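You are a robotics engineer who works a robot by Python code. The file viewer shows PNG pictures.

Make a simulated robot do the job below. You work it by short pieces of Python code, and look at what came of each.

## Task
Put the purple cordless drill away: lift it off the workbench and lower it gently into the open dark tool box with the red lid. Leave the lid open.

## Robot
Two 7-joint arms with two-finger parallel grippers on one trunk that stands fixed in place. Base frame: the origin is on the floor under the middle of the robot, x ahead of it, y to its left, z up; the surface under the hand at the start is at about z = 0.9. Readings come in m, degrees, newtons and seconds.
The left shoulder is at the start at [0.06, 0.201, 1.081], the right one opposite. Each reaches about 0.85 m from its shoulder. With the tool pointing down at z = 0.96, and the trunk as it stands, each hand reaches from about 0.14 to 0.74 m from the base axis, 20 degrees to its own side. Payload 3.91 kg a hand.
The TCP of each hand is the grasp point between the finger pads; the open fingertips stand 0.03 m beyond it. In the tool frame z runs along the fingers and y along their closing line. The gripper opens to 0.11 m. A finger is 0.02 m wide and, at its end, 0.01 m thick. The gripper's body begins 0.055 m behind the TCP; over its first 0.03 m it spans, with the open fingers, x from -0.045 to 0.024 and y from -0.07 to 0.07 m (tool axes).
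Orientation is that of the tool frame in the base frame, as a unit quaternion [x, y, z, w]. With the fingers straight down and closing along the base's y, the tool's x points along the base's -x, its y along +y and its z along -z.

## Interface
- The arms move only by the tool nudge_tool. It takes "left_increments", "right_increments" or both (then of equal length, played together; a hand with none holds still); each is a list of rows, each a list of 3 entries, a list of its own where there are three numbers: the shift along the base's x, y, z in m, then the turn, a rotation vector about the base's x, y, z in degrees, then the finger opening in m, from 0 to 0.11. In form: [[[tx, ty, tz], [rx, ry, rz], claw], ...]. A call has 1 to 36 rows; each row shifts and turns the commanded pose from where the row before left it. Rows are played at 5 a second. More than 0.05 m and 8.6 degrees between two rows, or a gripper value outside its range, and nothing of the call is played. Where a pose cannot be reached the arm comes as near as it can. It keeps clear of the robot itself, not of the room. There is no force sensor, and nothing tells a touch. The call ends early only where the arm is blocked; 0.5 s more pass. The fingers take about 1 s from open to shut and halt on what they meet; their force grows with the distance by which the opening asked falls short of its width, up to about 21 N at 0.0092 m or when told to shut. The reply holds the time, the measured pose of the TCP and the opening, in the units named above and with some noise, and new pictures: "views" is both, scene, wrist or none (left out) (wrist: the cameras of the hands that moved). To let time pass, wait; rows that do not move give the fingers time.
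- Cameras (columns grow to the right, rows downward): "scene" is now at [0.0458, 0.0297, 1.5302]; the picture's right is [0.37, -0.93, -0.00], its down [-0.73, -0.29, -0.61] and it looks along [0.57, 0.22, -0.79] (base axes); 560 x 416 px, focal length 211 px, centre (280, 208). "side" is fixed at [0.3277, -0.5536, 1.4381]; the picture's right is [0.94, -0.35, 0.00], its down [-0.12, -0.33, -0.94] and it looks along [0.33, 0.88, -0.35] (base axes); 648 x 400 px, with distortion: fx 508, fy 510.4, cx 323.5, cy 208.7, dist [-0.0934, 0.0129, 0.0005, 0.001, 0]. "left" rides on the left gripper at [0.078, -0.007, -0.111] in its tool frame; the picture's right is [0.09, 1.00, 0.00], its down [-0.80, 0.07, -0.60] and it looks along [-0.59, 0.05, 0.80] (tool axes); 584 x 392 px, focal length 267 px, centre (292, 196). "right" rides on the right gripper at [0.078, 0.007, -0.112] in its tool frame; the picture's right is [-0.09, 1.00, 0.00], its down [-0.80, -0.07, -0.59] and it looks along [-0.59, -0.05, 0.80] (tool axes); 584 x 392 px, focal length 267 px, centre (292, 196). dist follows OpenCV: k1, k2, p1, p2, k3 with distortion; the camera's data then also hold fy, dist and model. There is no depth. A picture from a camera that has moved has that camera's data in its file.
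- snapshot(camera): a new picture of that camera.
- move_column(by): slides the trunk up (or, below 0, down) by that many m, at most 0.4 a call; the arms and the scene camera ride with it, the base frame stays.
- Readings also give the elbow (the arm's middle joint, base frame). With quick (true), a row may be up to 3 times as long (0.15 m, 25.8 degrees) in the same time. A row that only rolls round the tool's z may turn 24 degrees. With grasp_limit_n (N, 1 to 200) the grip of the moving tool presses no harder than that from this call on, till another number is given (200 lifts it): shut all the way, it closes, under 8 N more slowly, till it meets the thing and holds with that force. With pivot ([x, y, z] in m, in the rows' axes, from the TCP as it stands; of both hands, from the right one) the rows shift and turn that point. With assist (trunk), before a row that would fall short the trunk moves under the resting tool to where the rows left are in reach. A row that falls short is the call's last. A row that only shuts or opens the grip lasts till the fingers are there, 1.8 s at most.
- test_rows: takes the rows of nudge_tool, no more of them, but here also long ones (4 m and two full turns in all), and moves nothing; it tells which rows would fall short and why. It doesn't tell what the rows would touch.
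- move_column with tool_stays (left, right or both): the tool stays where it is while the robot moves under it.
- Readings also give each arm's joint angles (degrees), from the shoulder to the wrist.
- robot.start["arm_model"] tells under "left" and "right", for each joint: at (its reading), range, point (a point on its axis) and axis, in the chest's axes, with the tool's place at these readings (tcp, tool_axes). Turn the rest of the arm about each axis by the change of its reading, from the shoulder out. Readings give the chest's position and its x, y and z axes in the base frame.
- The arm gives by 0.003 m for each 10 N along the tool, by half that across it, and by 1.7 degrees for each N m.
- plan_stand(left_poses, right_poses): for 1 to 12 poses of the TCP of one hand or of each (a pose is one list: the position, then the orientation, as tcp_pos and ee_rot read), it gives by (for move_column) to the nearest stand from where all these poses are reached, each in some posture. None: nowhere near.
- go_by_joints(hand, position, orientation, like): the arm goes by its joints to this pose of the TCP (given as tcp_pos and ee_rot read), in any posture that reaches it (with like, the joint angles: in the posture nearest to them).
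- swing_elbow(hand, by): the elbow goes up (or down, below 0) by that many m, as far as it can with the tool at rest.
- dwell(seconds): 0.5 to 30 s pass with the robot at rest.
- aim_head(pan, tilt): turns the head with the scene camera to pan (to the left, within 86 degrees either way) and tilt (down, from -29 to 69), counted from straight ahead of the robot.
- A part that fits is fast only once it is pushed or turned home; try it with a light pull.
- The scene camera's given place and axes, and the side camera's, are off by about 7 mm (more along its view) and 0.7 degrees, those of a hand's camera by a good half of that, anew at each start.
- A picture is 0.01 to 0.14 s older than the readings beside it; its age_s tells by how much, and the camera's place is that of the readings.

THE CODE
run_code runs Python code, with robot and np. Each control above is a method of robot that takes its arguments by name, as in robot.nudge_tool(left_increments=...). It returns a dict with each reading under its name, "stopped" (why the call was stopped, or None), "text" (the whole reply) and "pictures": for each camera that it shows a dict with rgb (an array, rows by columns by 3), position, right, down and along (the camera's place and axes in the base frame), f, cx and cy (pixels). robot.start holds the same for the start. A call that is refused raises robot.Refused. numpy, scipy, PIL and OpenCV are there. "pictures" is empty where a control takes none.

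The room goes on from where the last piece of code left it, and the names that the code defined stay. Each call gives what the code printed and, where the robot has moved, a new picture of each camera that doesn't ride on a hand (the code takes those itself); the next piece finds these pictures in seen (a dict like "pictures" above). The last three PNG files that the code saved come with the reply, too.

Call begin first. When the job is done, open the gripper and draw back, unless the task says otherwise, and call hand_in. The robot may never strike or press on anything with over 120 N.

Request:
begin()

```text
The code runs in /workdir/runs/start0.
t: 0.0
left_tcp_pos: [0.2838, 0.25, 1.3071]
left_ee_rot: [0.0, 1.0, 0.0, -0.001]
left_opening: 0.1099
left_joint angles: [49.1, -19.2, 49.3, 83.1, -6.0, 109.1, -3.4]
left_elbow: [-0.0126, 0.2322, 1.4095]
right_tcp_pos: [0.3742, -0.0586, 1.2129]
right_ee_rot: [0.0, 1.0, 0.0, 0.0]
right_opening: 0.11
right_joint angles: [-53.0, 16.5, -18.4, 84.6, -11.2, 91.3, 35.6]
right_elbow: [0.119, -0.2394, 1.4125]
trunk travel left (down, up): [-0.525, 0.065]
chest position: [0.0003, 0.0002, 1.0815]
chest axes: [[1.0, 0.0, -0.0009], [0.0, 1.0, -0.0003], [0.0009, 0.0003, 1.0]]
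head pan, tilt: [21.5, 52.1]
at 0 s; pictures: scene, side
```

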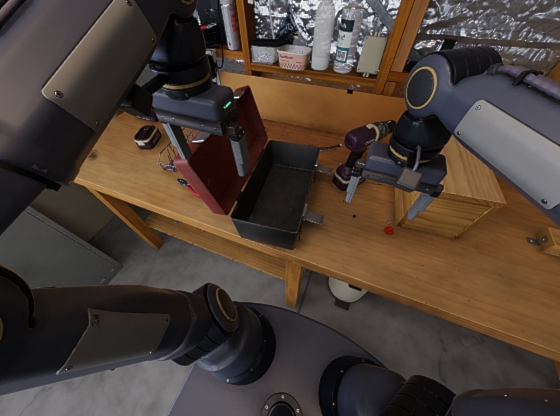

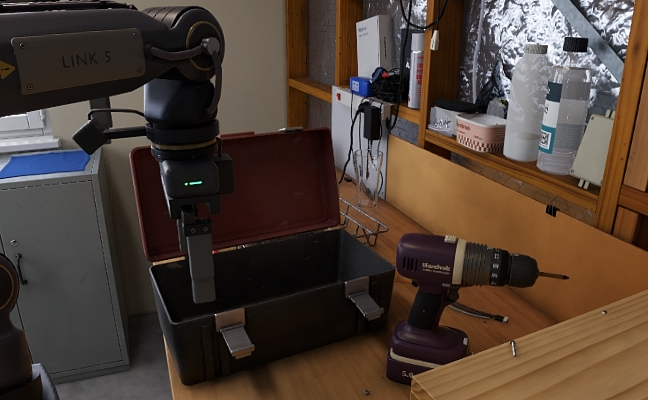

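```python
from PIL import Image
import cv2, json
print(robot.start.keys())
P={}
for c in ['scene','side','left','right']:
    r=robot.snapshot(camera=c)
    P[c]=r['pictures'][c]
    print(c,{k:v for k,v in P[c].items() if k!='rgb'})
def save(p,name,s=2,crop=None):
    im=Image.fromarray(p['rgb'] if isinstance(p,dict) else p)
    if crop: im=im.crop(crop)
    im=im.resize((int(im.width*s),int(im.height*s)),Image.LANCZOS); im.save(name)
save(P['scene'],'a.png',2.5);save(P['left'],'b.png');save(P['right'],'c.png')
print(robot.start['arm_model'])
```

```text
dict_keys(['stopped', 'text', 't', 'left_tcp_pos', 'left_ee_rot', 'left_opening', 'left_joint angles', 'left_elbow', 'right_tcp_pos', 'right_ee_rot', 'right_opening', 'right_joint angles', 'right_elbow', 'trunk travel left (down, up)', 'chest position', 'chest axes', 'head pan, tilt', 'pictures', 'arm_model'])
scene {'position': array([0.0458, 0.0297, 1.5302]), 'right': array([ 3.661e-01, -9.306e-01, -1.000e-04]), 'down': array([-0.735 , -0.2892, -0.6133]), 'along': array([ 0.5707,  0.2246, -0.7898]), 'f': 210.8, 'cx': 280.0, 'cy': 208.0, 'age_s': 0.051}
side {'position': array([ 0.3277, -0.5536,  1.4381]), 'right': array([ 0.9359, -0.3523,  0.    ]), 'down': array([-0.1247, -0.3312, -0.9353]), 'along': array([ 0.3295,  0.8753, -0.3539]), 'f': 508.0, 'cx': 323.5, 'cy': 208.7, 'fy': 510.4, 'dist': array([-0.0934,  0.0129,  0.0005,  0.001 ,  0.    ]), 'model': 'radial', 'age_s': 0.079}
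left {'position': array([0.205 , 0.2423, 1.4182]), 'right': array([-8.660e-02,  9.962e-01, -8.000e-04]), 'down': array([0.8016, 0.07  , 0.5938]), 'along': array([ 0.5916,  0.0508, -0.8046]), 'f': 267.0, 'cx': 292.0, 'cy': 196.0, 'age_s': 0.056}
right {'position': array([ 0.293 , -0.0514,  1.3248]), 'right': array([ 8.780e-02,  9.962e-01, -6.000e-04]), 'down': array([ 0.8003, -0.0701,  0.5955]), 'along': array([ 0.5932, -0.0528, -0.8034]), 'f': 267.0, 'cx': 292.0, 'cy': 196.0, 'age_s': 0.049}
{'left': {'at': [49.09, -19.17, 49.26, 83.1, -5.97, 109.09, -3.37], 'range': [[-129.0, 129.0], [-84.0, 118.0], [-147.0, 147.0], [2.0, 152.0], [-164.0, 164.0], [-115.0, 115.0], [-172.0, 172.0]], 'point': [[0.0592, 0.1459, -0.1509], [0.059, 0.2011, 0.0003], [0.0371, 0.2103, 0.0989], [-0.014, 0.2317, 0.3289], [0.0802, 0.2372, 0.3617], [0.2803, 0.249, 0.4312], [0.2803, 0.249, 0.3612]], 'axis': [[-0.0009, 0.3426, 0.9395], [-0.7556, 0.6152, -0.2251], [0.2159, -0.0905, -0.9722], [-0.0245, 0.9949, -0.098], [-0.9431, -0.0555, -0.3279], [-0.0588, 0.9983, 0.0002], [-0.0008, -0.0002, 1.0]], 'slides': [False, False, False, False, False, False, False], 'tcp': [0.2804, 0.249, 0.2262], 'tool_axes': [[-1.0, -0.0001, -0.0008], [-0.0001, 1.0, 0.0002], [0.0008, 0.0002, -1.0]]}, 'right': {'at': [-52.96, 16.51, -18.37, 84.57, -11.23, 91.33, 35.64], 'range': [[-129.0, 129.0], [-84.0, 118.0], [-147.0, 147.0], [2.0, 152.0], [-164.0, 164.0], [-115.0, 115.0], [-172.0, 172.0]], 'point': [[0.0592, -0.1465, -0.151], [0.059, -0.2017, 0.0002], [0.0763, -0.2135, 0.0994], [0.1166, -0.2409, 0.331], [0.1976, -0.1827, 0.3334], [0.37, -0.0591, 0.3386], [0.37, -0.059, 0.2686]], 'axis': [[0.0009, 0.3432, -0.9393], [-0.7985, 0.5657, 0.206], [0.1703, -0.116, 0.9786], [-0.5758, 0.7942, 0.1943], [0.8122, 0.5829, 0.0244], [-0.5831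, 0.8124, -0.0003], [0.0012, 0.0004, -1.0]], 'slides': [False, False, False, False, False, False, False], 'tcp': [0.3702, -0.059, 0.1336], 'tool_axes': [[-1.0, -0.0004, -0.0012], [-0.0004, 1.0, 0.0004], [0.0012, 0.0004, -1.0]]}}
at 0 s; pictures: a.png, b.png, c.png
```

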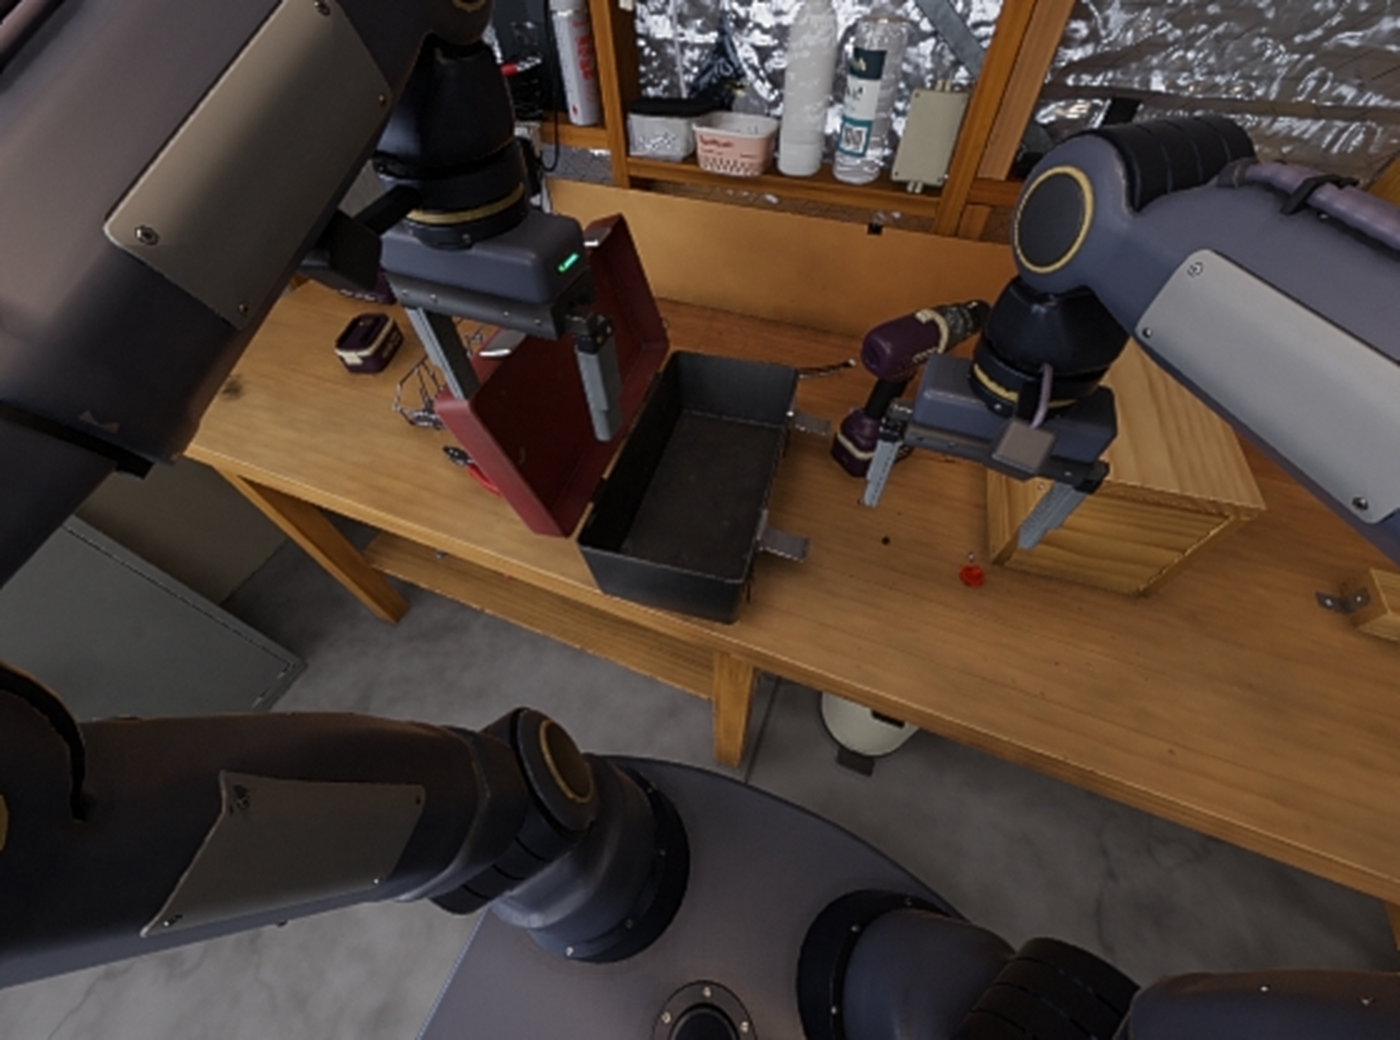

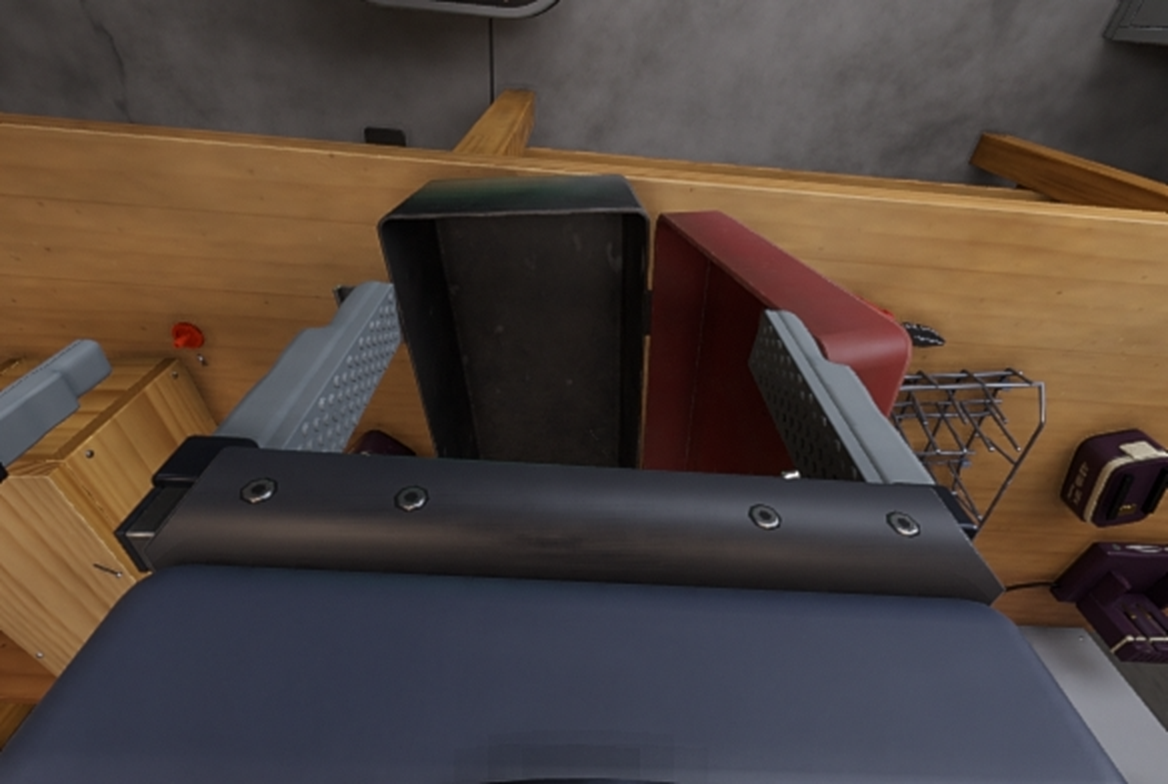

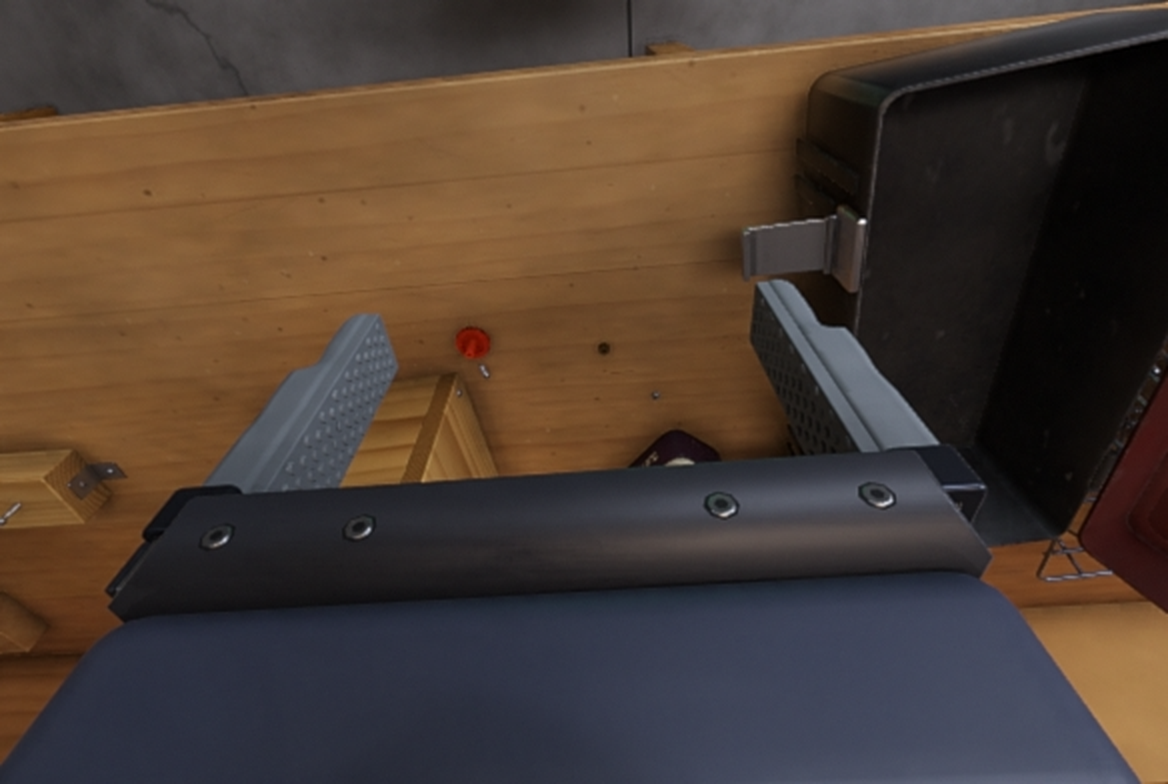

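```python
save(P['side'],'a.png',4,(360,200,620,400));save(P['side'],'b.png',3.5,(110,110,430,400));save(P['scene'],'c.png',5,(210,90,450,270))
```

```text
at 0 s; pictures: a.png, b.png, c.png
```

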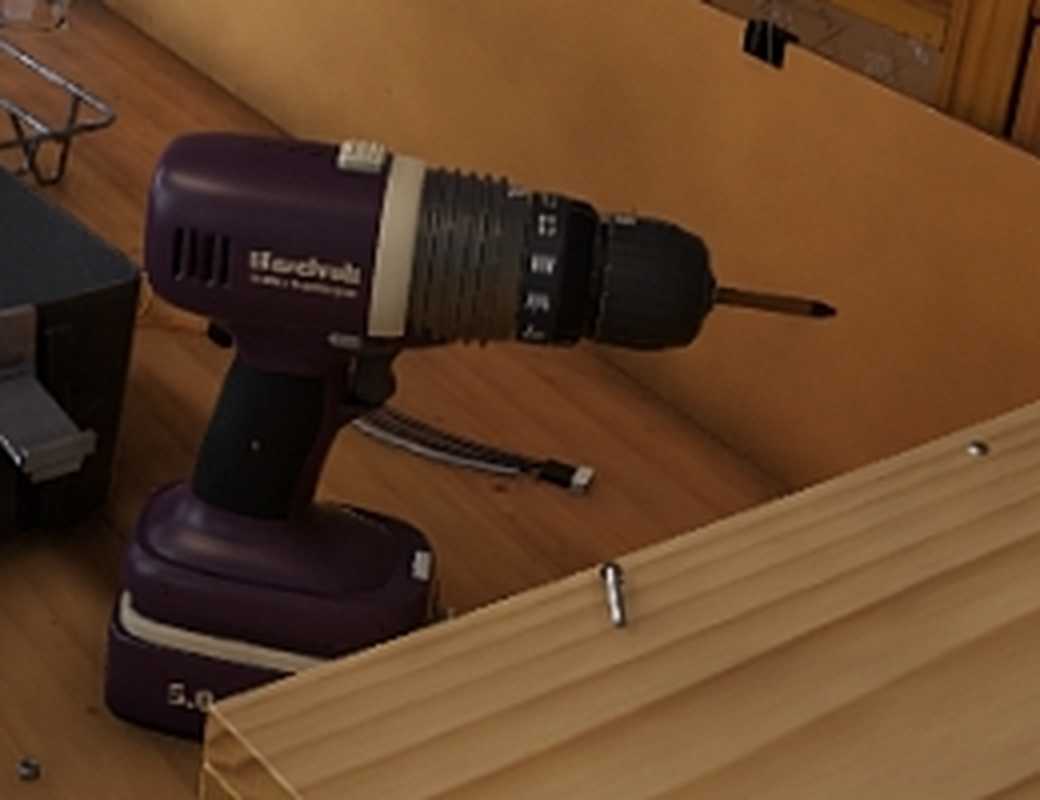

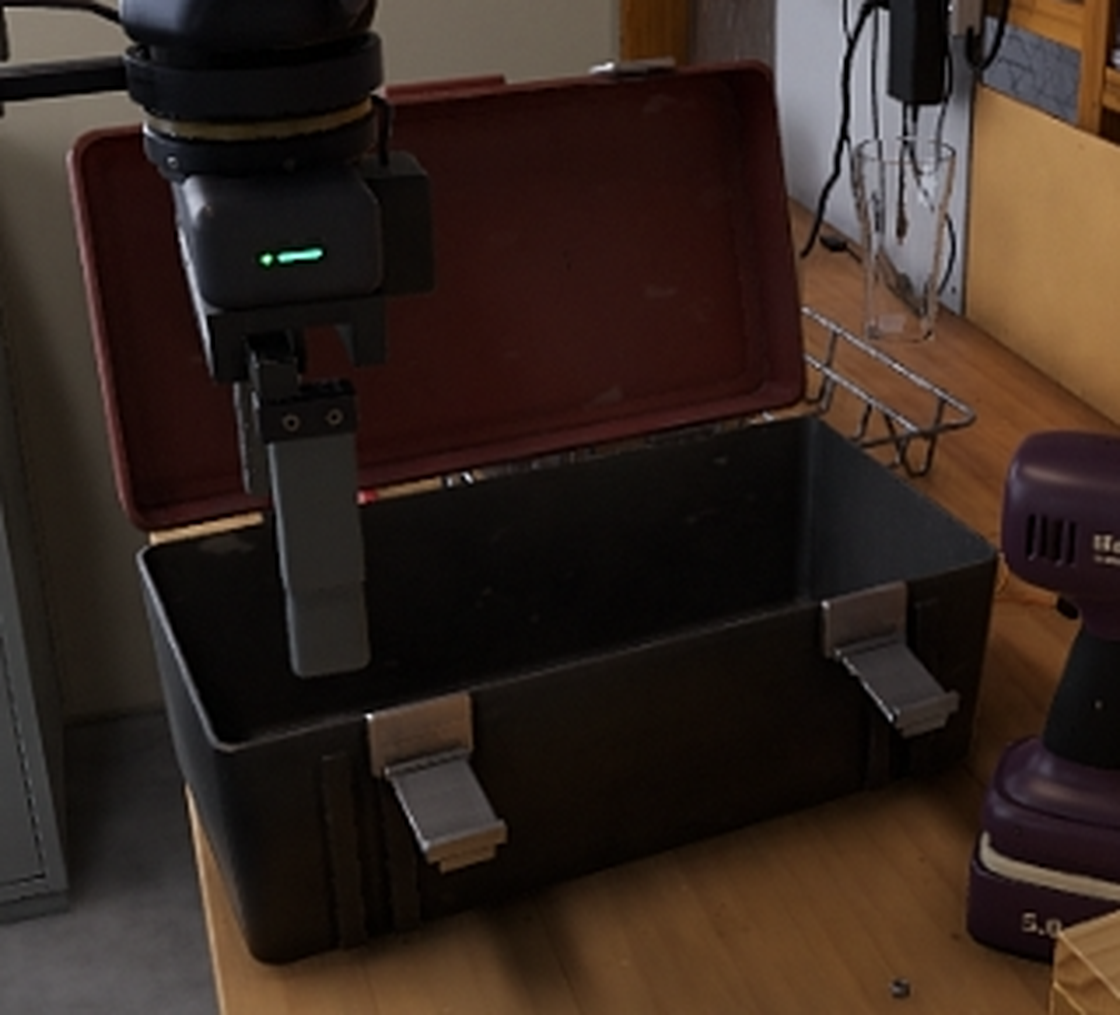

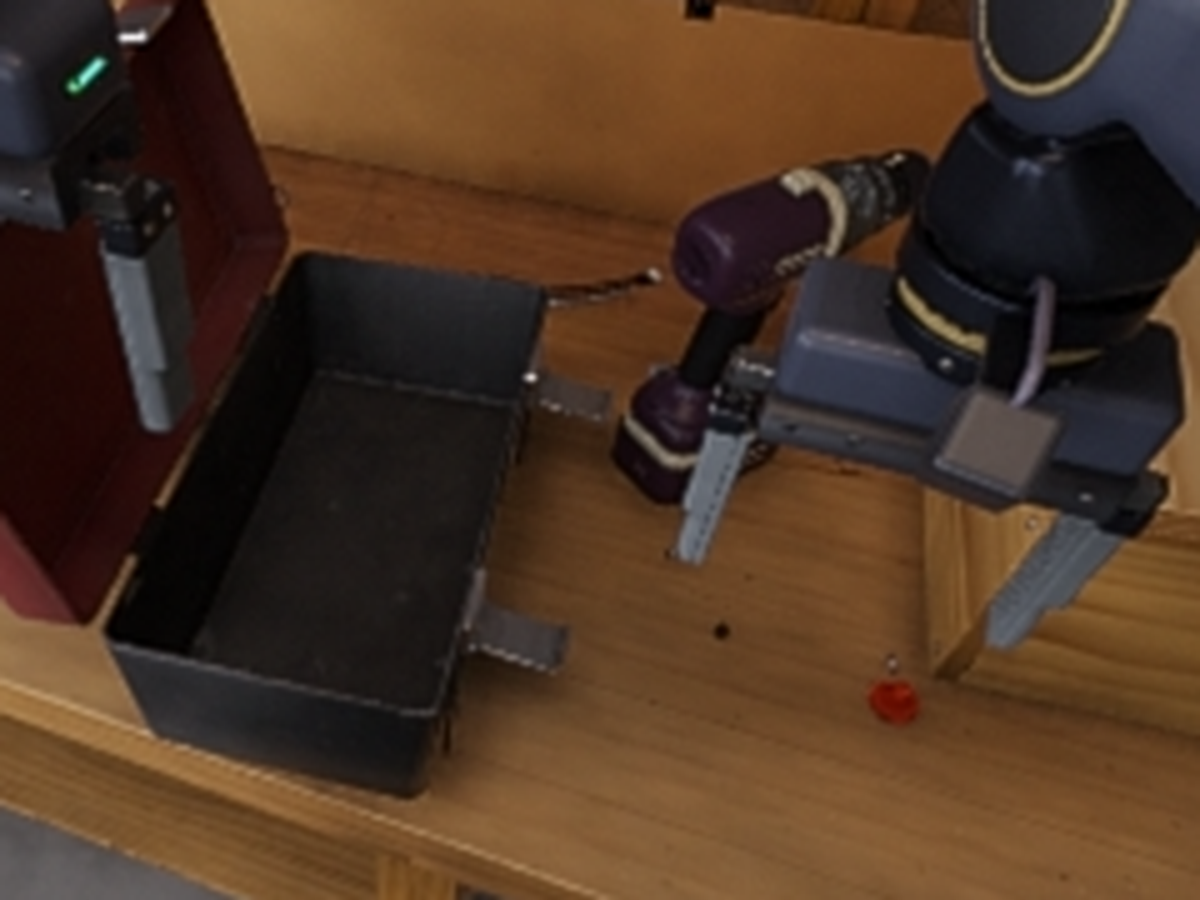

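```python
def ray(p,u,v):
    if 'dist' in p and p['dist'] is not None:
        K=np.array([[p['f'],0,p['cx']],[0,p.get('fy',p['f']),p['cy']],[0,0,1]])
        x,y=cv2.undistortPoints(np.array([[[u,v]]],float),K,np.array(p['dist']))[0,0]
    else: x=(u-p['cx'])/p['f']; y=(v-p['cy'])/p['f']
    d=x*np.array(p['right'])+y*np.array(p['down'])+np.array(p['along'])
    return np.array(p['position']),d/np.linalg.norm(d)
def proj(p,X):
    X=np.atleast_2d(np.array(X,float))-p['position']
    R=np.array([p['right'],p['down'],p['along']]); c=X@R.T
    x=c[:,0]/c[:,2];y=c[:,1]/c[:,2]
    if 'dist' in p and p['dist'] is not None:
        k1,k2,p1,p2,k3=p['dist'];r2=x*x+y*y;f=1+k1*r2+k2*r2**2+k3*r2**3
        x,y=x*f+2*p1*x*y+p2*(r2+2*x*x), y*f+p1*(r2+2*y*y)+2*p2*x*y
    return np.c_[p['f']*x+p['cx'],p.get('fy',p['f'])*y+p['cy']]
def tri(obs):
    A=np.zeros((3,3));b=np.zeros(3);rs=[]
    for p,u,v in obs:
        o,d=ray(p,u,v);M=np.eye(3)-np.outer(d,d);A+=M;b+=M@o;rs.append((o,M))
    X=np.linalg.solve(A,b)
    return X.round(4),[round(float(np.linalg.norm(M@(X-o))),4) for o,M in rs]
def onz(p,u,v,z):
    o,d=ray(p,u,v);return (o+d*(z-o[2])/d[2]).round(4)
S=P['scene'];D=P['side'];L=P['left'];R_=P['right']
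sc=lambda x,y:(S,210+x/5-.5,90+y/5-.5)
sb=lambda x,y:(D,110+x/3.5-.5,110+y/3.5-.5)
sd=lambda x,y:(D,360+x/4-.5,200+y/4-.5)
lf=lambda x,y:(L,x/2-.5,y/2-.5)
rt=lambda x,y:(R_,x/2-.5,y/2-.5)
print('near right rim',tri([sc(435,714),sb(225,750),lf(382,219),rt(885,97)]))
print('near left rim',tri([sc(107,638),sb(143,550),lf(647,213)]))
print('far left rim',tri([sc(300,253),sb(812,417)]))
print('far right rim',tri([sc(546,290),sb(997,552)]))
print('near right bottom',tri([sc(415,795),sb(265,962)]))
print('nut',tri([sc(672,553),sb(900,988),rt(656,395)]))
print('red thing',tri([sc(893,703),lf(187,335),rt(473,342)]))
print('black',tri([sc(721,631),rt(603,348)]))
print('switch',tri([sc(797,182),sd(362,152)]))
print('cable end',tri([sc(655,274),sd(583,477)]))
print('lid near top',tri([lf(905,345),sb(75,150),(S,440/2.5,400/2.5)]))
print('lid far top',tri([sb(768,65),(S,620/2.5,215/2.5)]))
print('crate corner',tri([sd(213,705),(S,1025/2.5,480/2.5),lf(55,465)]))
```

```text
near right rim (array([0.3464, 0.0996, 1.0248]), [0.0016, 0.0045, 0.0047, 0.006])
near left rim (array([0.3232, 0.295 , 1.0301]), [0.0025, 0.0027, 0.003])
far left rim (array([0.7025, 0.333 , 1.0336]), [0.0031, 0.0031])
far right rim (array([0.7213, 0.1382, 1.0367]), [0.0041, 0.0041])
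near right bottom (array([0.3495, 0.1061, 0.9149]), [0.0021, 0.0021])
nut (array([ 0.603 , -0.0096,  0.9202]), [0.0057, 0.0029, 0.0029])
red thing (array([ 0.5448, -0.1778,  0.8987]), [0.0039, 0.0018, 0.0043])
black (array([ 0.5388, -0.0549,  0.9314]), [0.0032, 0.0032])
switch (array([ 0.7251, -0.0081,  1.1541]), [0.0053, 0.0053])
cable end (array([0.9268, 0.0727, 0.9274]), [0.0081, 0.0081])
lid near top (array([0.3143, 0.3926, 1.2151]), [0.0015, 0.0026, 0.0014])
lid far top (array([0.699 , 0.4003, 1.2268]), [0.0012, 0.0012])
crate corner (array([ 0.5662, -0.1766,  1.0831]), [0.0045, 0.009, 0.0073])
at 0 s; pictures: none, as the robot has not moved
```

```python
from scipy.spatial.transform import Rotation as Rot
state=dict(robot.start)
def upd(r):
    for k,v in r.items():
        if k not in('pictures','text'): state[k]=v
    return r
def pose(h): return np.array(state[h+'_tcp_pos']),Rot.from_quat(state[h+'_ee_rot'])
R0=Rot.from_quat([0,1,0,0])
def ori(yaw,pitch,roll=0):
    # pitch: fingers lean forward from straight down; yaw about base z
    return Rot.from_euler('z',yaw,degrees=True)*Rot.from_euler('y',-pitch,degrees=True)*R0*Rot.from_euler('z',roll,degrees=True)
def rows_to(p0,r0,p1,r1,claw,step=0.03,ang=6,ease=False):
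    dp=np.array(p1)-p0; rv=(r1*r0.inv()).as_rotvec(degrees=True)
    n=int(max(1,np.ceil(np.linalg.norm(dp)/step),np.ceil(np.linalg.norm(rv)/ang)))
    if ease:
        w=np.array([.25,.5,.75]+[1]*max(n-2,1)+[.75,.5,.25]); w=w/w.sum()
    else: w=np.ones(n)/n
    return [[(dp*k).tolist(),(rv*k).tolist(),claw] for k in w]
def show(h):
    p,r=pose(h);print(h,p.round(4),'z-axis',r.apply([0,0,1]).round(3),'y-axis',r.apply([0,1,0]).round(3),'open',state[h+'_opening'],'J',state[h+'_joint angles'],'elbow',state[h+'_elbow'],'t',state['t'])
def go(h,p1,r1=None,claw=0.11,step=0.03,ang=6,ease=False,test=False,**kw):
    p0,r0=pose(h); r1=r0 if r1 is None else r1
    rows=rows_to(p0,r0,p1,r1,claw,step,ang,ease)
    if test:
        r=robot.test_rows(**{h+'_increments':rows}); print(r['text']); return r
    for i in range(0,len(rows),36):
        r=upd(robot.nudge_tool(**{h+'_increments':rows[i:i+36]},**kw))
        if r['stopped']: print('STOPPED',r['stopped']); break
    show(h); return r
def snap(c): return robot.snapshot(camera=c)['pictures'][c]
go('right',[0.47,-0.15,1.30],ori(15,30),test=True)
r=go('right',[0.47,-0.15,1.30],ori(15,30))
print(r['text'])
R1=snap('right');save(R1,'a.png',2)
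```

```text
every row is in reach
right [ 0.466  -0.1507  1.3002] z-axis [ 0.478  0.129 -0.869] y-axis [-0.259  0.966  0.001] open 0.11 J [-45.1, 6.3, -20.1, 78.6, -20.1, 74.1, 7.3] elbow [0.0876, -0.2946, 1.4047] t 2.3
t: 2.3
left_tcp_pos: [0.2836, 0.2498, 1.3073]
left_ee_rot: [0.0, 1.0, 0.0, -0.001]
left_opening: 0.1099
left_joint angles: [49.1, -19.1, 49.2, 83.1, -6.0, 109.2, -3.4]
left_elbow: [-0.0126, 0.2322, 1.4095]
right_tcp_pos: [0.466, -0.1507, 1.3002]
right_ee_rot: [-0.126, 0.959, 0.034, 0.254]
right_opening: 0.11
right_joint angles: [-45.1, 6.3, -20.1, 78.6, -20.1, 74.1, 7.3]
right_elbow: [0.0876, -0.2946, 1.4047]
right joints allow a turn about the tool's z of: [160.0, -180.0]
trunk travel left (down, up): [-0.525, 0.065]
chest position: [0.0002, -0.0001, 1.0815]
chest axes: [[1.0, 0.0, -0.0009], [0.0, 1.0, 0.0], [0.0009, 0.0, 1.0]]
head pan, tilt: [21.5, 52.1]
at 2 s; pictures: scene, side, a.png
```

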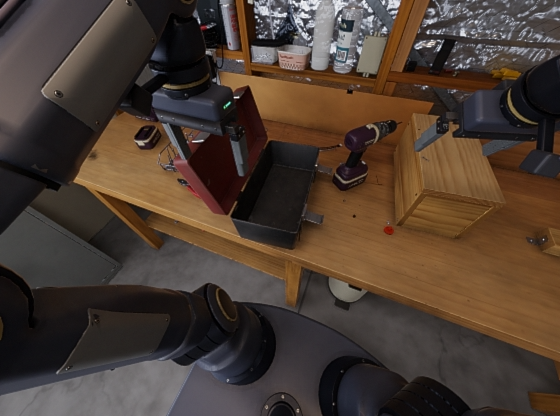

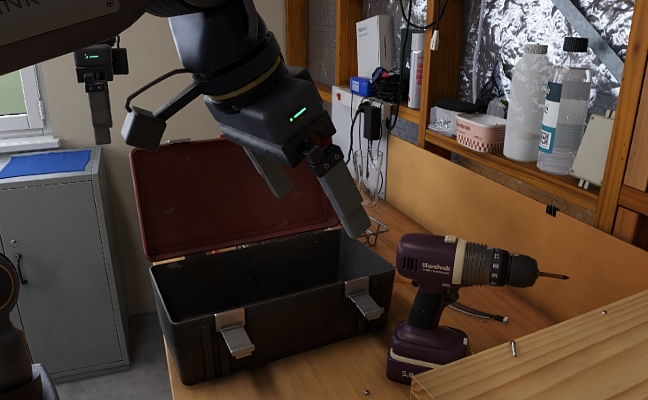

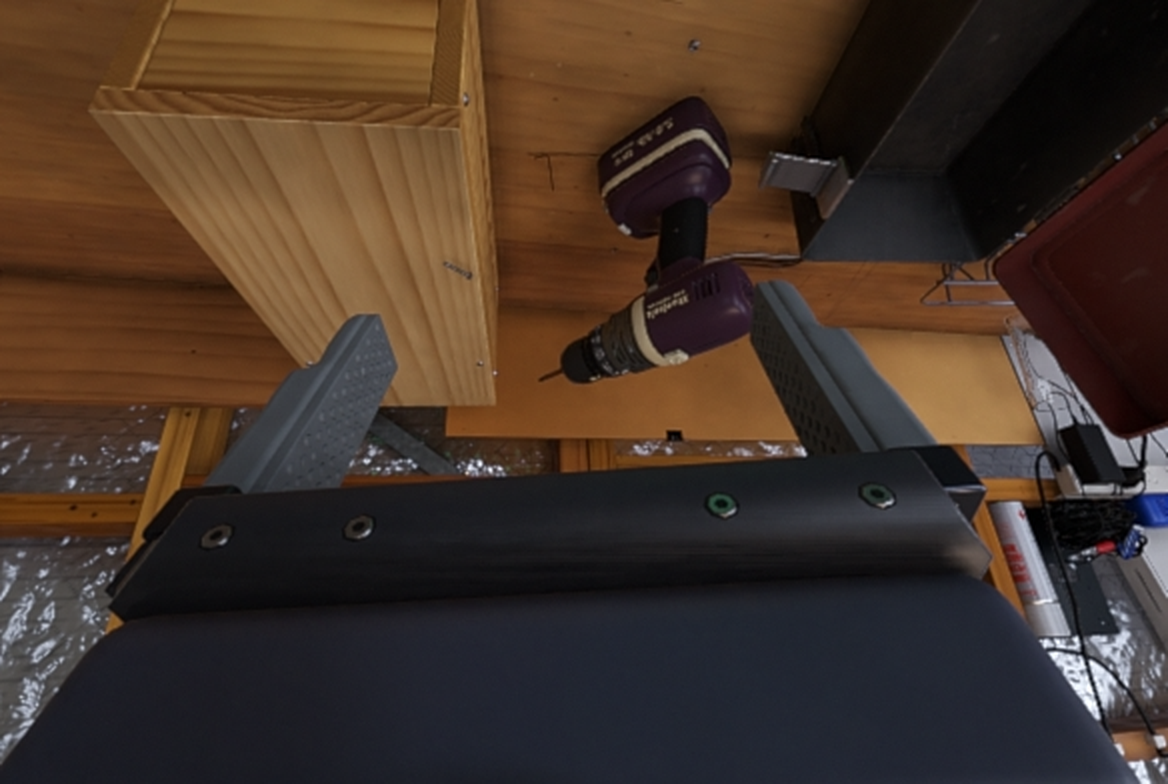

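```python
S1=seen['scene']
save(R1,'a.png',6,(255,35,395,205))
save(S1,'b.png',10,(320,105,410,200))
go('right',[0.55,0.04,1.29],ori(-10,32),test=True)
```

```text
every row is in reach
at 2 s; pictures: scene, side, a.png, b.png
```

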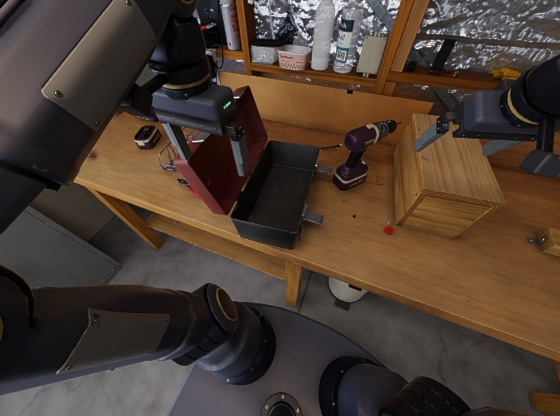

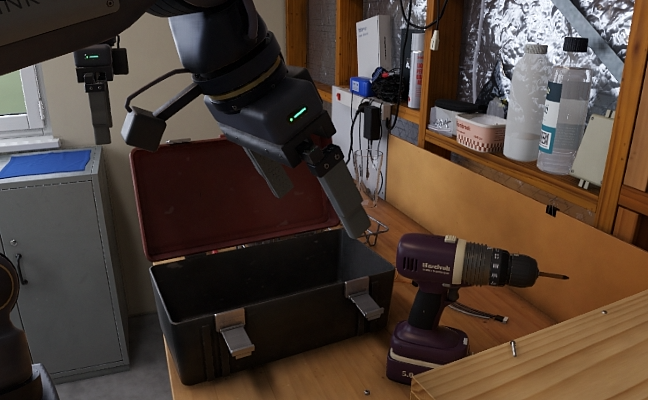

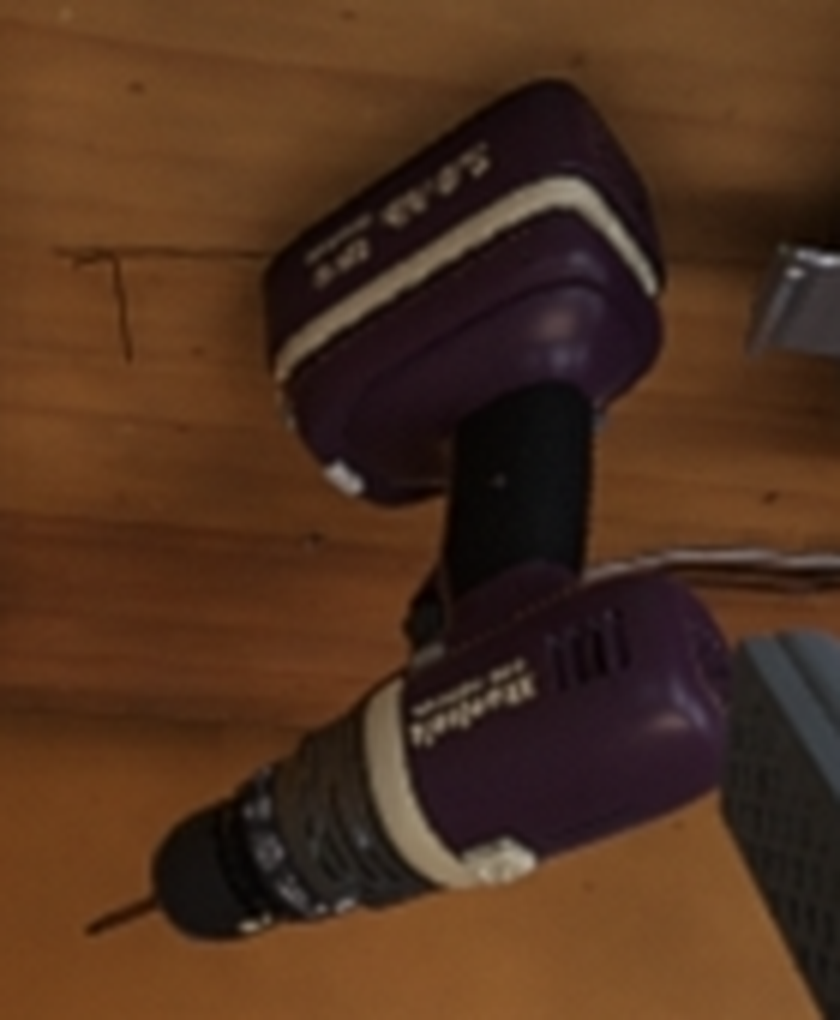

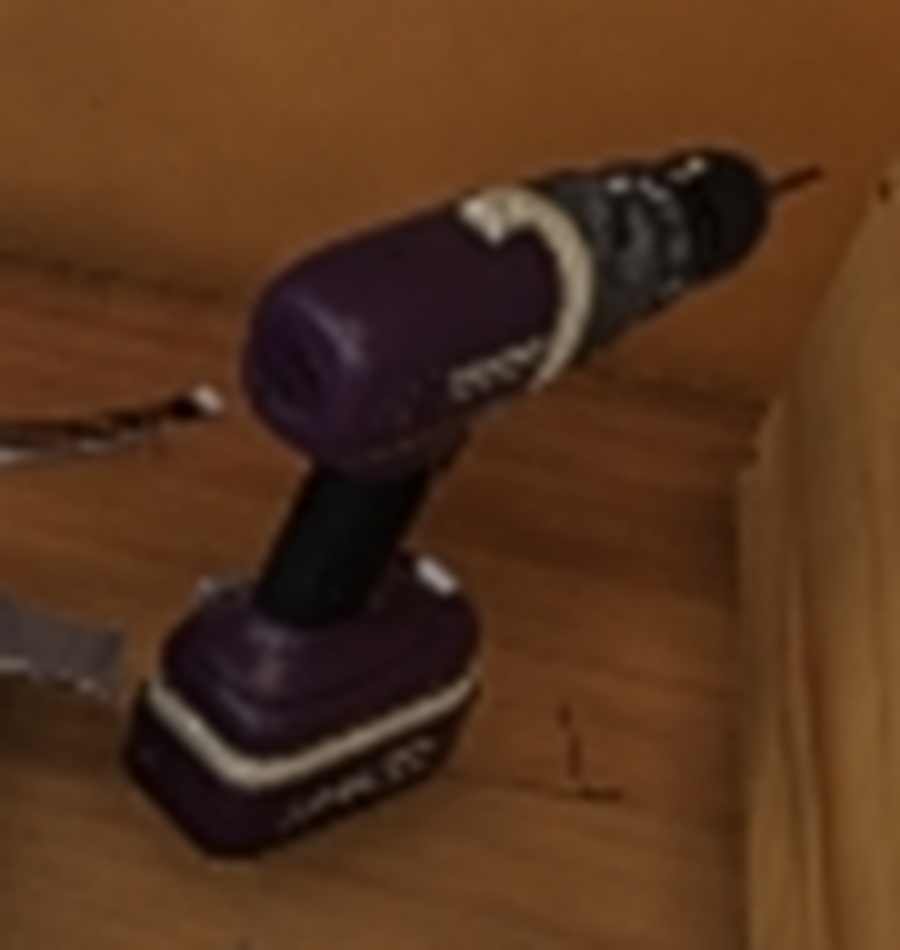

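```python
go('right',[0.56,0.04,1.28],ori(-10,32))
R2=snap('right');save(R2,'a.png',2)
r1=lambda x,y:(R1,255+x/6-.5,35+y/6-.5)
s1=lambda x,y:(S1,320+x/10-.5,105+y/10-.5)
print('tip',tri([r1(88,931),s1(820,174),sd(836,312)]))
print('switch',tri([r1(500,862),s1(487,216),sd(362,152)]))
print('led',tri([r1(343,478),s1(435,575),sd(421,565)]))
print('dot handle',tri([r1(498,481),sd(255,446)]))
print('H',tri([r1(525,688),s1(460,385),sd(260,262)]))
```

```text
right [0.5605 0.0405 1.28  ] z-axis [ 0.527 -0.096 -0.844] y-axis [ 0.175  0.985 -0.003] open 0.11 J [-51.9, 43.5, -20.7, 45.2, -24.7, 81.3, 43.3] elbow [0.2037, -0.1112, 1.3751] t 5.0
tip (array([ 0.8461, -0.1174,  1.122 ]), [0.0038, 0.0088, 0.0062])
switch (array([ 0.7265, -0.0102,  1.1519]), [0.0062, 0.007, 0.0048])
led (array([ 0.7512, -0.0387,  0.994 ]), [0.0051, 0.0075, 0.0059])
dot handle (array([ 0.682 , -0.0204,  1.0486]), [0.0023, 0.0023])
H (array([ 0.683 , -0.0167,  1.1206]), [0.0041, 0.0052, 0.0046])
at 5 s; pictures: scene, side, a.png
```

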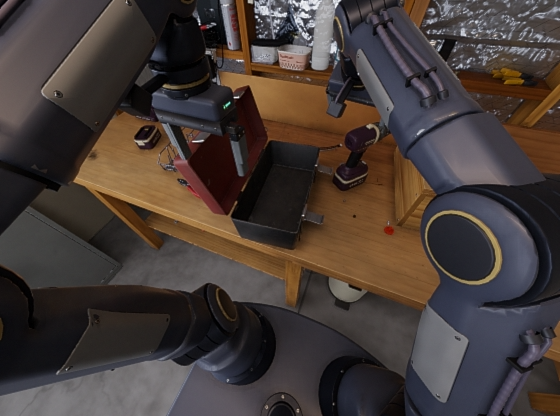

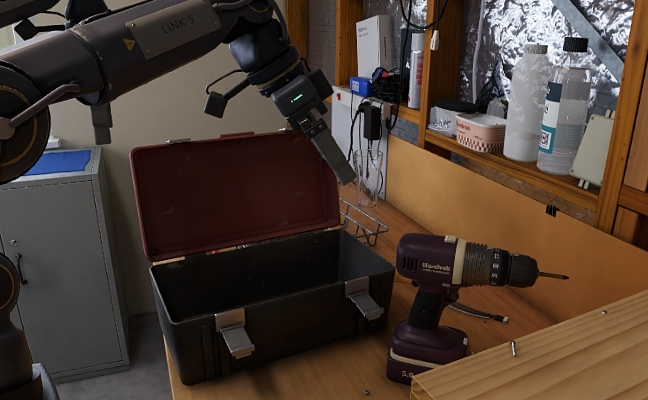

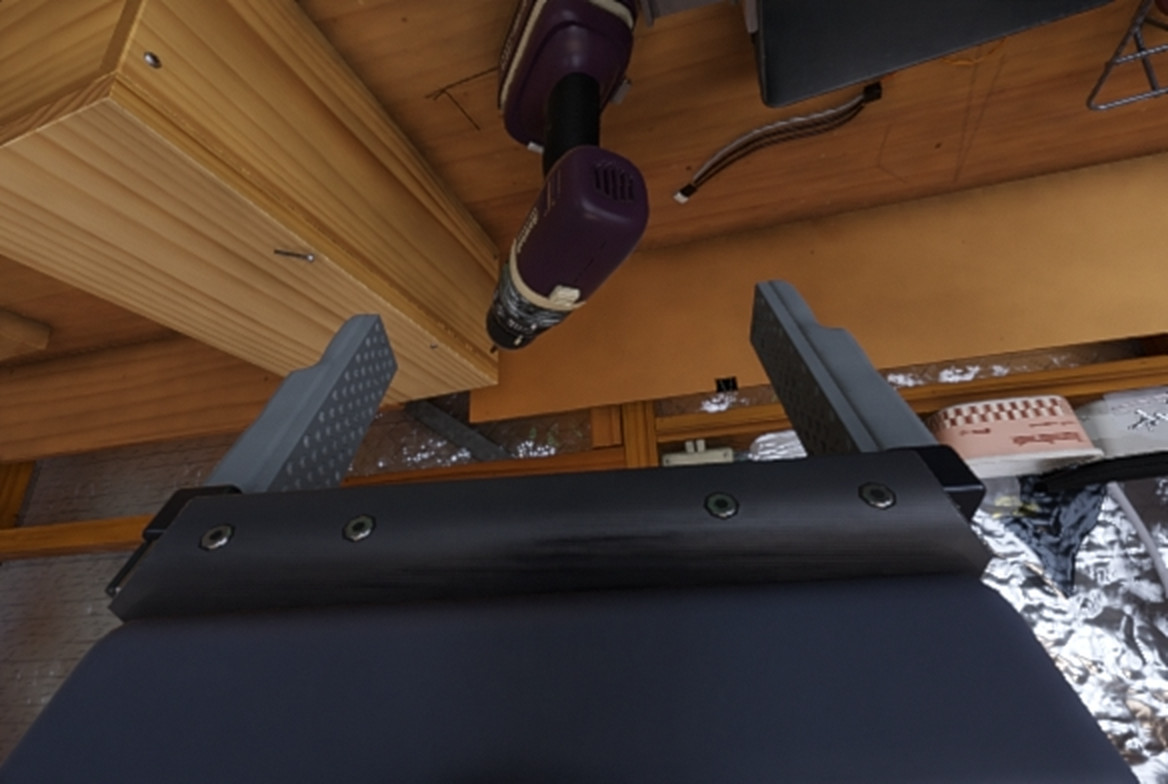

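```python
save(R2,'a.png',6,(220,0,360,185))
r2=lambda x,y:(R2,x/2-.5,y/2-.5)
print('tip',tri([r1(88,931),r2(492,351),sd(836,312)]),tri([r1(88,931),r2(492,351)]))
print('switch',tri([r1(500,862),r2(565,295)]),tri([r1(500,862),r2(565,295),sd(362,152)]))
print('led',tri([r1(343,478),r2(535,148)]))
print('rear',tri([r1(712,660),r2(614,180)]),tri([s1(290,378),r2(614,180),r1(712,660)]))
print('mark',tri([r1(128,360),r2(479,129)]), tri([r1(55,250),r2(427,97)]))
print('far right rim',tri([(R1,803/2-.5,259/2-.5),r2(768,104)]))
for h in ['left','right']:
  for pitch in [30,45,60,75]:
    q=ori(-41,pitch).as_quat().tolist()
    r=robot.plan_stand(**{h+'_poses':[[0.705,0.005,1.115]+q,[0.70,0.01,1.28]+q]})
    print(h,pitch,r['text'])
```

```text
tip (array([ 0.8491, -0.1153,  1.1152]), [0.0054, 0.0031, 0.0031]) (array([ 0.8635, -0.1183,  1.109 ]), [0.0021, 0.0021])
switch (array([ 0.7375, -0.0111,  1.1421]), [0.0016, 0.0016]) (array([ 0.7251, -0.0108,  1.149 ]), [0.0056, 0.0031, 0.0033])
led (array([ 0.7633, -0.0391,  0.9802]), [0.0019, 0.0019])
rear (array([0.6824, 0.0356, 1.106 ]), [0.0012, 0.0012]) (array([0.6824, 0.0362, 1.1093]), [0.0054, 0.0037, 0.0023])
mark (array([ 0.7984, -0.1076,  0.9013]), [0.0021, 0.0021]) (array([ 0.7548, -0.139 ,  0.8981]), [0.0018, 0.0018])
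far right rim (array([0.7345, 0.1382, 1.0225]), [0.0022, 0.0022])
left 30 by: None
left 45 by: None
left 60 by: None
left 75 by: None
right 30 by: None
right 45 by: None
right 60 by: None
right 75 by: None
at 5 s; pictures: scene, side, a.png
```

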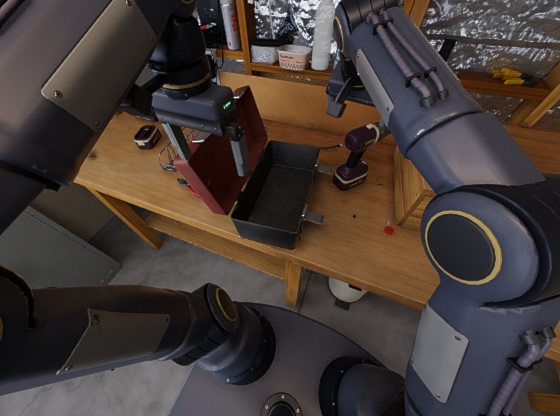

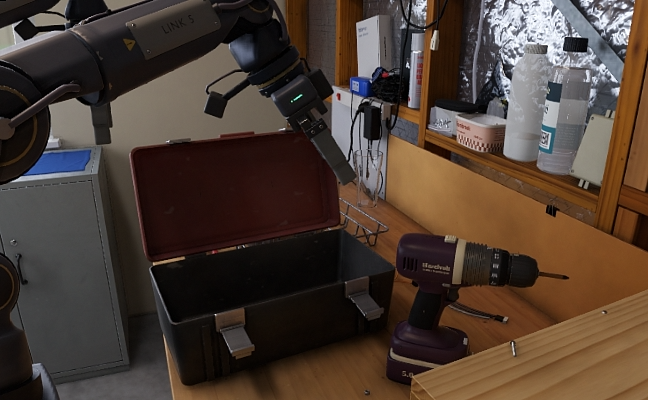

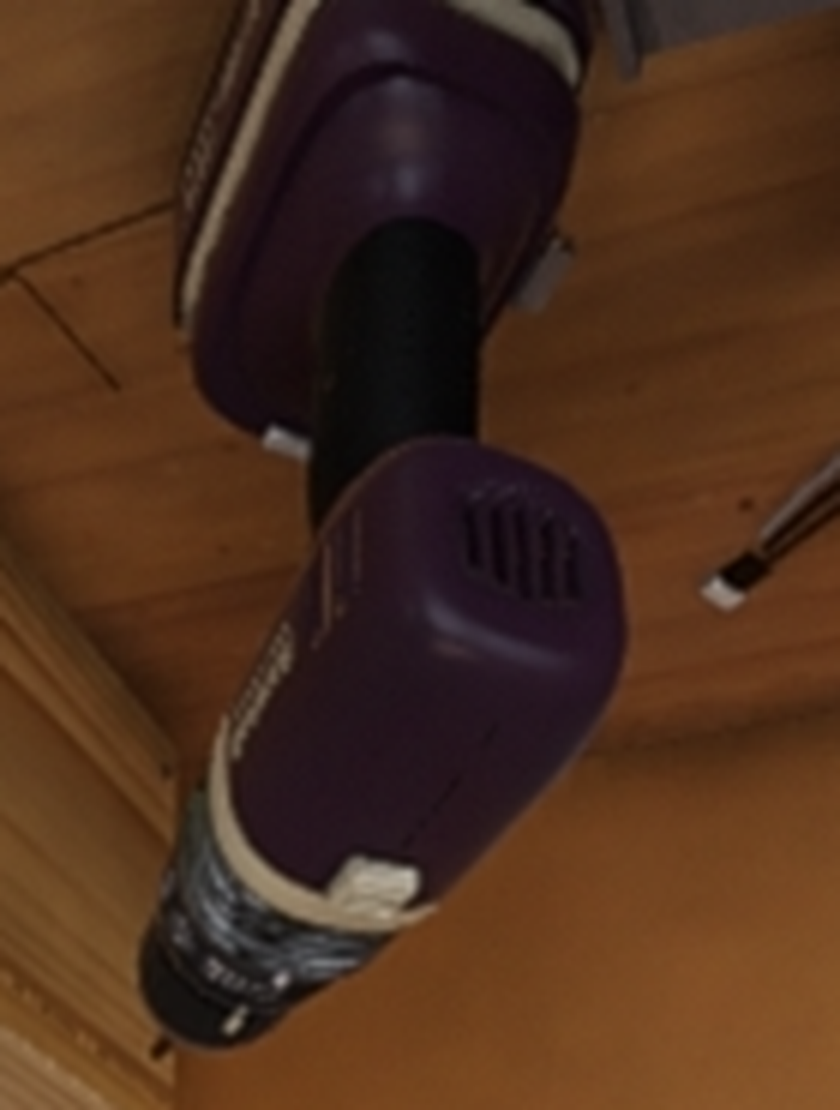

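```python
print(robot.plan_stand(right_poses=[list(state['right_tcp_pos'])+list(state['right_ee_rot'])]))
go('right',[0.40,-0.22,1.30],ori(0,20))
for h in ['left','right']:
  for pitch in [20,30,45,60,75,90]:
    out=[]
    for roll in [0,180]:
      q=ori(-41,pitch,roll).as_quat().tolist()
      for p in [[0.715,0.005,1.105],[0.70,0.01,1.27]]:
        r=robot.plan_stand(**{h+'_poses':[p+q]}); out.append(r['text'])
    print(h,pitch,out)
```

```text
{'stopped': None, 'text': 'by: 0.0', 'by': 0.0, 'pictures': {}}
right [ 0.4012 -0.2203  1.2979] z-axis [ 0.343  0.001 -0.939] y-axis [-0.006  1.    -0.001] open 0.11 J [-47.7, -2.0, -22.2, 81.8, -26.8, 89.2, 19.5] elbow [0.0491, -0.3245, 1.3951] t 8.1
left 20 ['by: None', 'by: None', 'by: None', 'by: None']
left 30 ['by: None', 'by: None', 'by: None', 'by: None']
left 45 ['by: 0.0', 'by: None', 'by: 0.0', 'by: None']
left 60 ['by: 0.0', 'by: 0.0', 'by: 0.0', 'by: 0.0']
left 75 ['by: 0.0', 'by: 0.0', 'by: 0.0', 'by: 0.0']
left 90 ['by: 0.0', 'by: 0.0', 'by: 0.0', 'by: 0.0']
right 20 ['by: None', 'by: None', 'by: None', 'by: None']
right 30 ['by: None', 'by: None', 'by: None', 'by: None']
right 45 ['by: None', 'by: None', 'by: None', 'by: None']
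right 60 ['by: None', 'by: None', 'by: None', 'by: None']
right 75 ['by: 0.0', 'by: None', 'by: 0.0', 'by: None']
right 90 ['by: 0.0', 'by: None', 'by: 0.0', 'by: None']
at 8 s; pictures: scene, side
```

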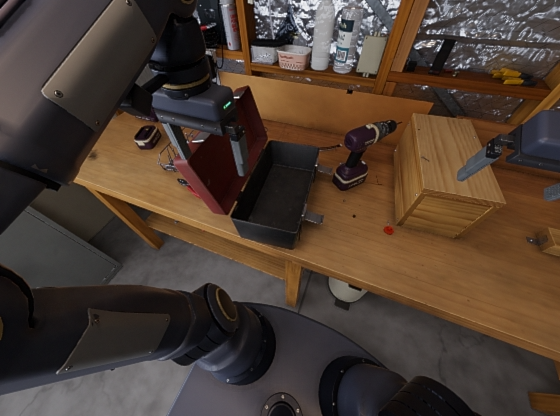

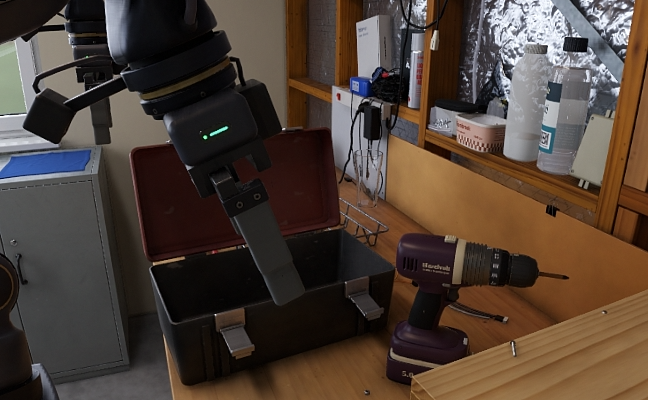

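```python
go('right',[0.26,-0.30,1.22],ori(0,0))
r=upd(robot.move_column(by=0.06)); print(r['text'])
yaw=-40.4
u=np.array([np.cos(np.radians(yaw)),np.sin(np.radians(yaw)),0]); n=np.array([-u[1],u[0],0]); ez=np.array([0,0,1.])
rear=np.array([0.6824,0.0356,1.107])
for pitch in [35,40,45]:
    q=ori(yaw,pitch).as_quat().tolist()
    g=rear+0.05*u+0.008*ez
    print(pitch,[robot.plan_stand(left_poses=[p.tolist()+q])['by'] for p in [g,g+0.05*ez,g+0.1*ez,g+0.16*ez,g+0.16*ez+np.array([-0.06,0,0])]])
pre=rear+0.05*u+0.008*ez-0.17*ori(yaw,45).apply([0,0,1])+0.03*ez
print(pre)
go('left',pre,ori(yaw,45),test=True)
```

```text
right [ 0.2608 -0.2986  1.2217] z-axis [ 0.  0. -1.] y-axis [0.004 1.    0.   ] open 0.11 J [-47.6, -21.7, -25.1, 101.4, -28.2, 105.5, 19.1] elbow [-0.0247, -0.3957, 1.3484] t 9.8
t: 11.1
left_tcp_pos: [0.2816, 0.2487, 1.366]
left_ee_rot: [0.0, 1.0, 0.0, -0.001]
left_opening: 0.1099
left_joint angles: [49.1, -19.0, 49.4, 82.8, -6.1, 109.3, -3.4]
left_elbow: [-0.0123, 0.2346, 1.4683]
right_tcp_pos: [0.2616, -0.3001, 1.2823]
right_ee_rot: [0.003, 1.0, 0.0, 0.0]
right_opening: 0.11
right_joint angles: [-47.6, -21.6, -25.1, 101.1, -28.2, 105.6, 19.0]
right_elbow: [-0.0244, -0.3931, 1.4052]
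trunk travel left (down, up): [-0.585, 0.005]
chest position: [0.0012, -0.0008, 1.139]
chest axes: [[1.0, 0.0, -0.0005], [0.0, 1.0, 0.0004], [0.0005, -0.0004, 1.0]]
head pan, tilt: [21.5, 52.1]
35 [0.0, 0.0, None, None, 0.0]
40 [0.0, 0.0, 0.0, None, 0.0]
45 [0.0, 0.0, 0.0, None, 0.0]
[0.6289338  0.0811033  1.26520815]
every row is in reach
at 11 s; pictures: scene, side
```

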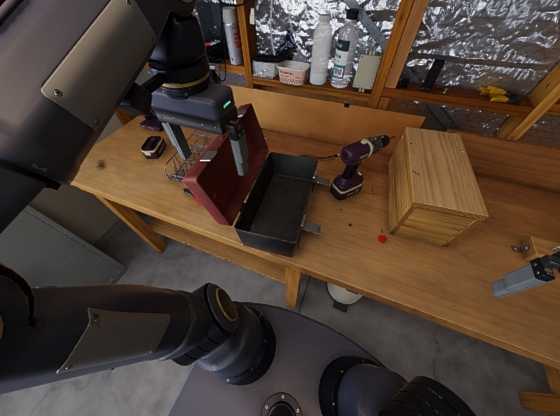

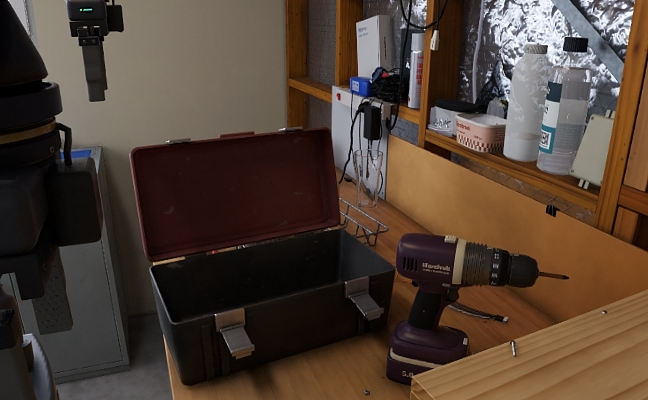

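```python
S2=seen['scene']
go('left',[0.36,0.16,1.36],ori(0,0))
L1=snap('left');save(L1,'a.png',2)
go('left',[0.50,0.13,1.34],ori(-25,20))
L2=snap('left');save(L2,'b.png',2)
pre=rear+0.05*u+0.008*ez-0.15*ori(yaw,40).apply([0,0,1])
go('left',pre,ori(yaw,40),ease=True)
L3=snap('left');save(L3,'c.png',2)
```

```text
left [0.3589 0.1594 1.3592] z-axis [-0.002  0.    -1.   ] y-axis [0. 1. 0.] open 0.1099 J [91.2, -18.5, 101.3, 73.9, -1.6, 106.0, 9.7] elbow [0.0602, 0.2128, 1.4798] t 13.1
left [0.5034 0.1307 1.3412] z-axis [ 0.312 -0.148 -0.938] y-axis [ 0.423  0.906 -0.002] open 0.1099 J [118.0, -27.6, 116.5, 65.2, 12.5, 83.4, -22.4] elbow [0.1326, 0.1738, 1.4697] t 14.8
left [0.6437 0.063  1.2316] z-axis [ 0.492 -0.415 -0.765] y-axis [0.648 0.762 0.003] open 0.1099 J [129.5, -63.4, 88.1, 66.7, 82.9, 76.1, -65.4] elbow [0.2514, 0.0343, 1.3638] t 17.5
at 18 s; pictures: scene, side, a.png, b.png, c.png
```

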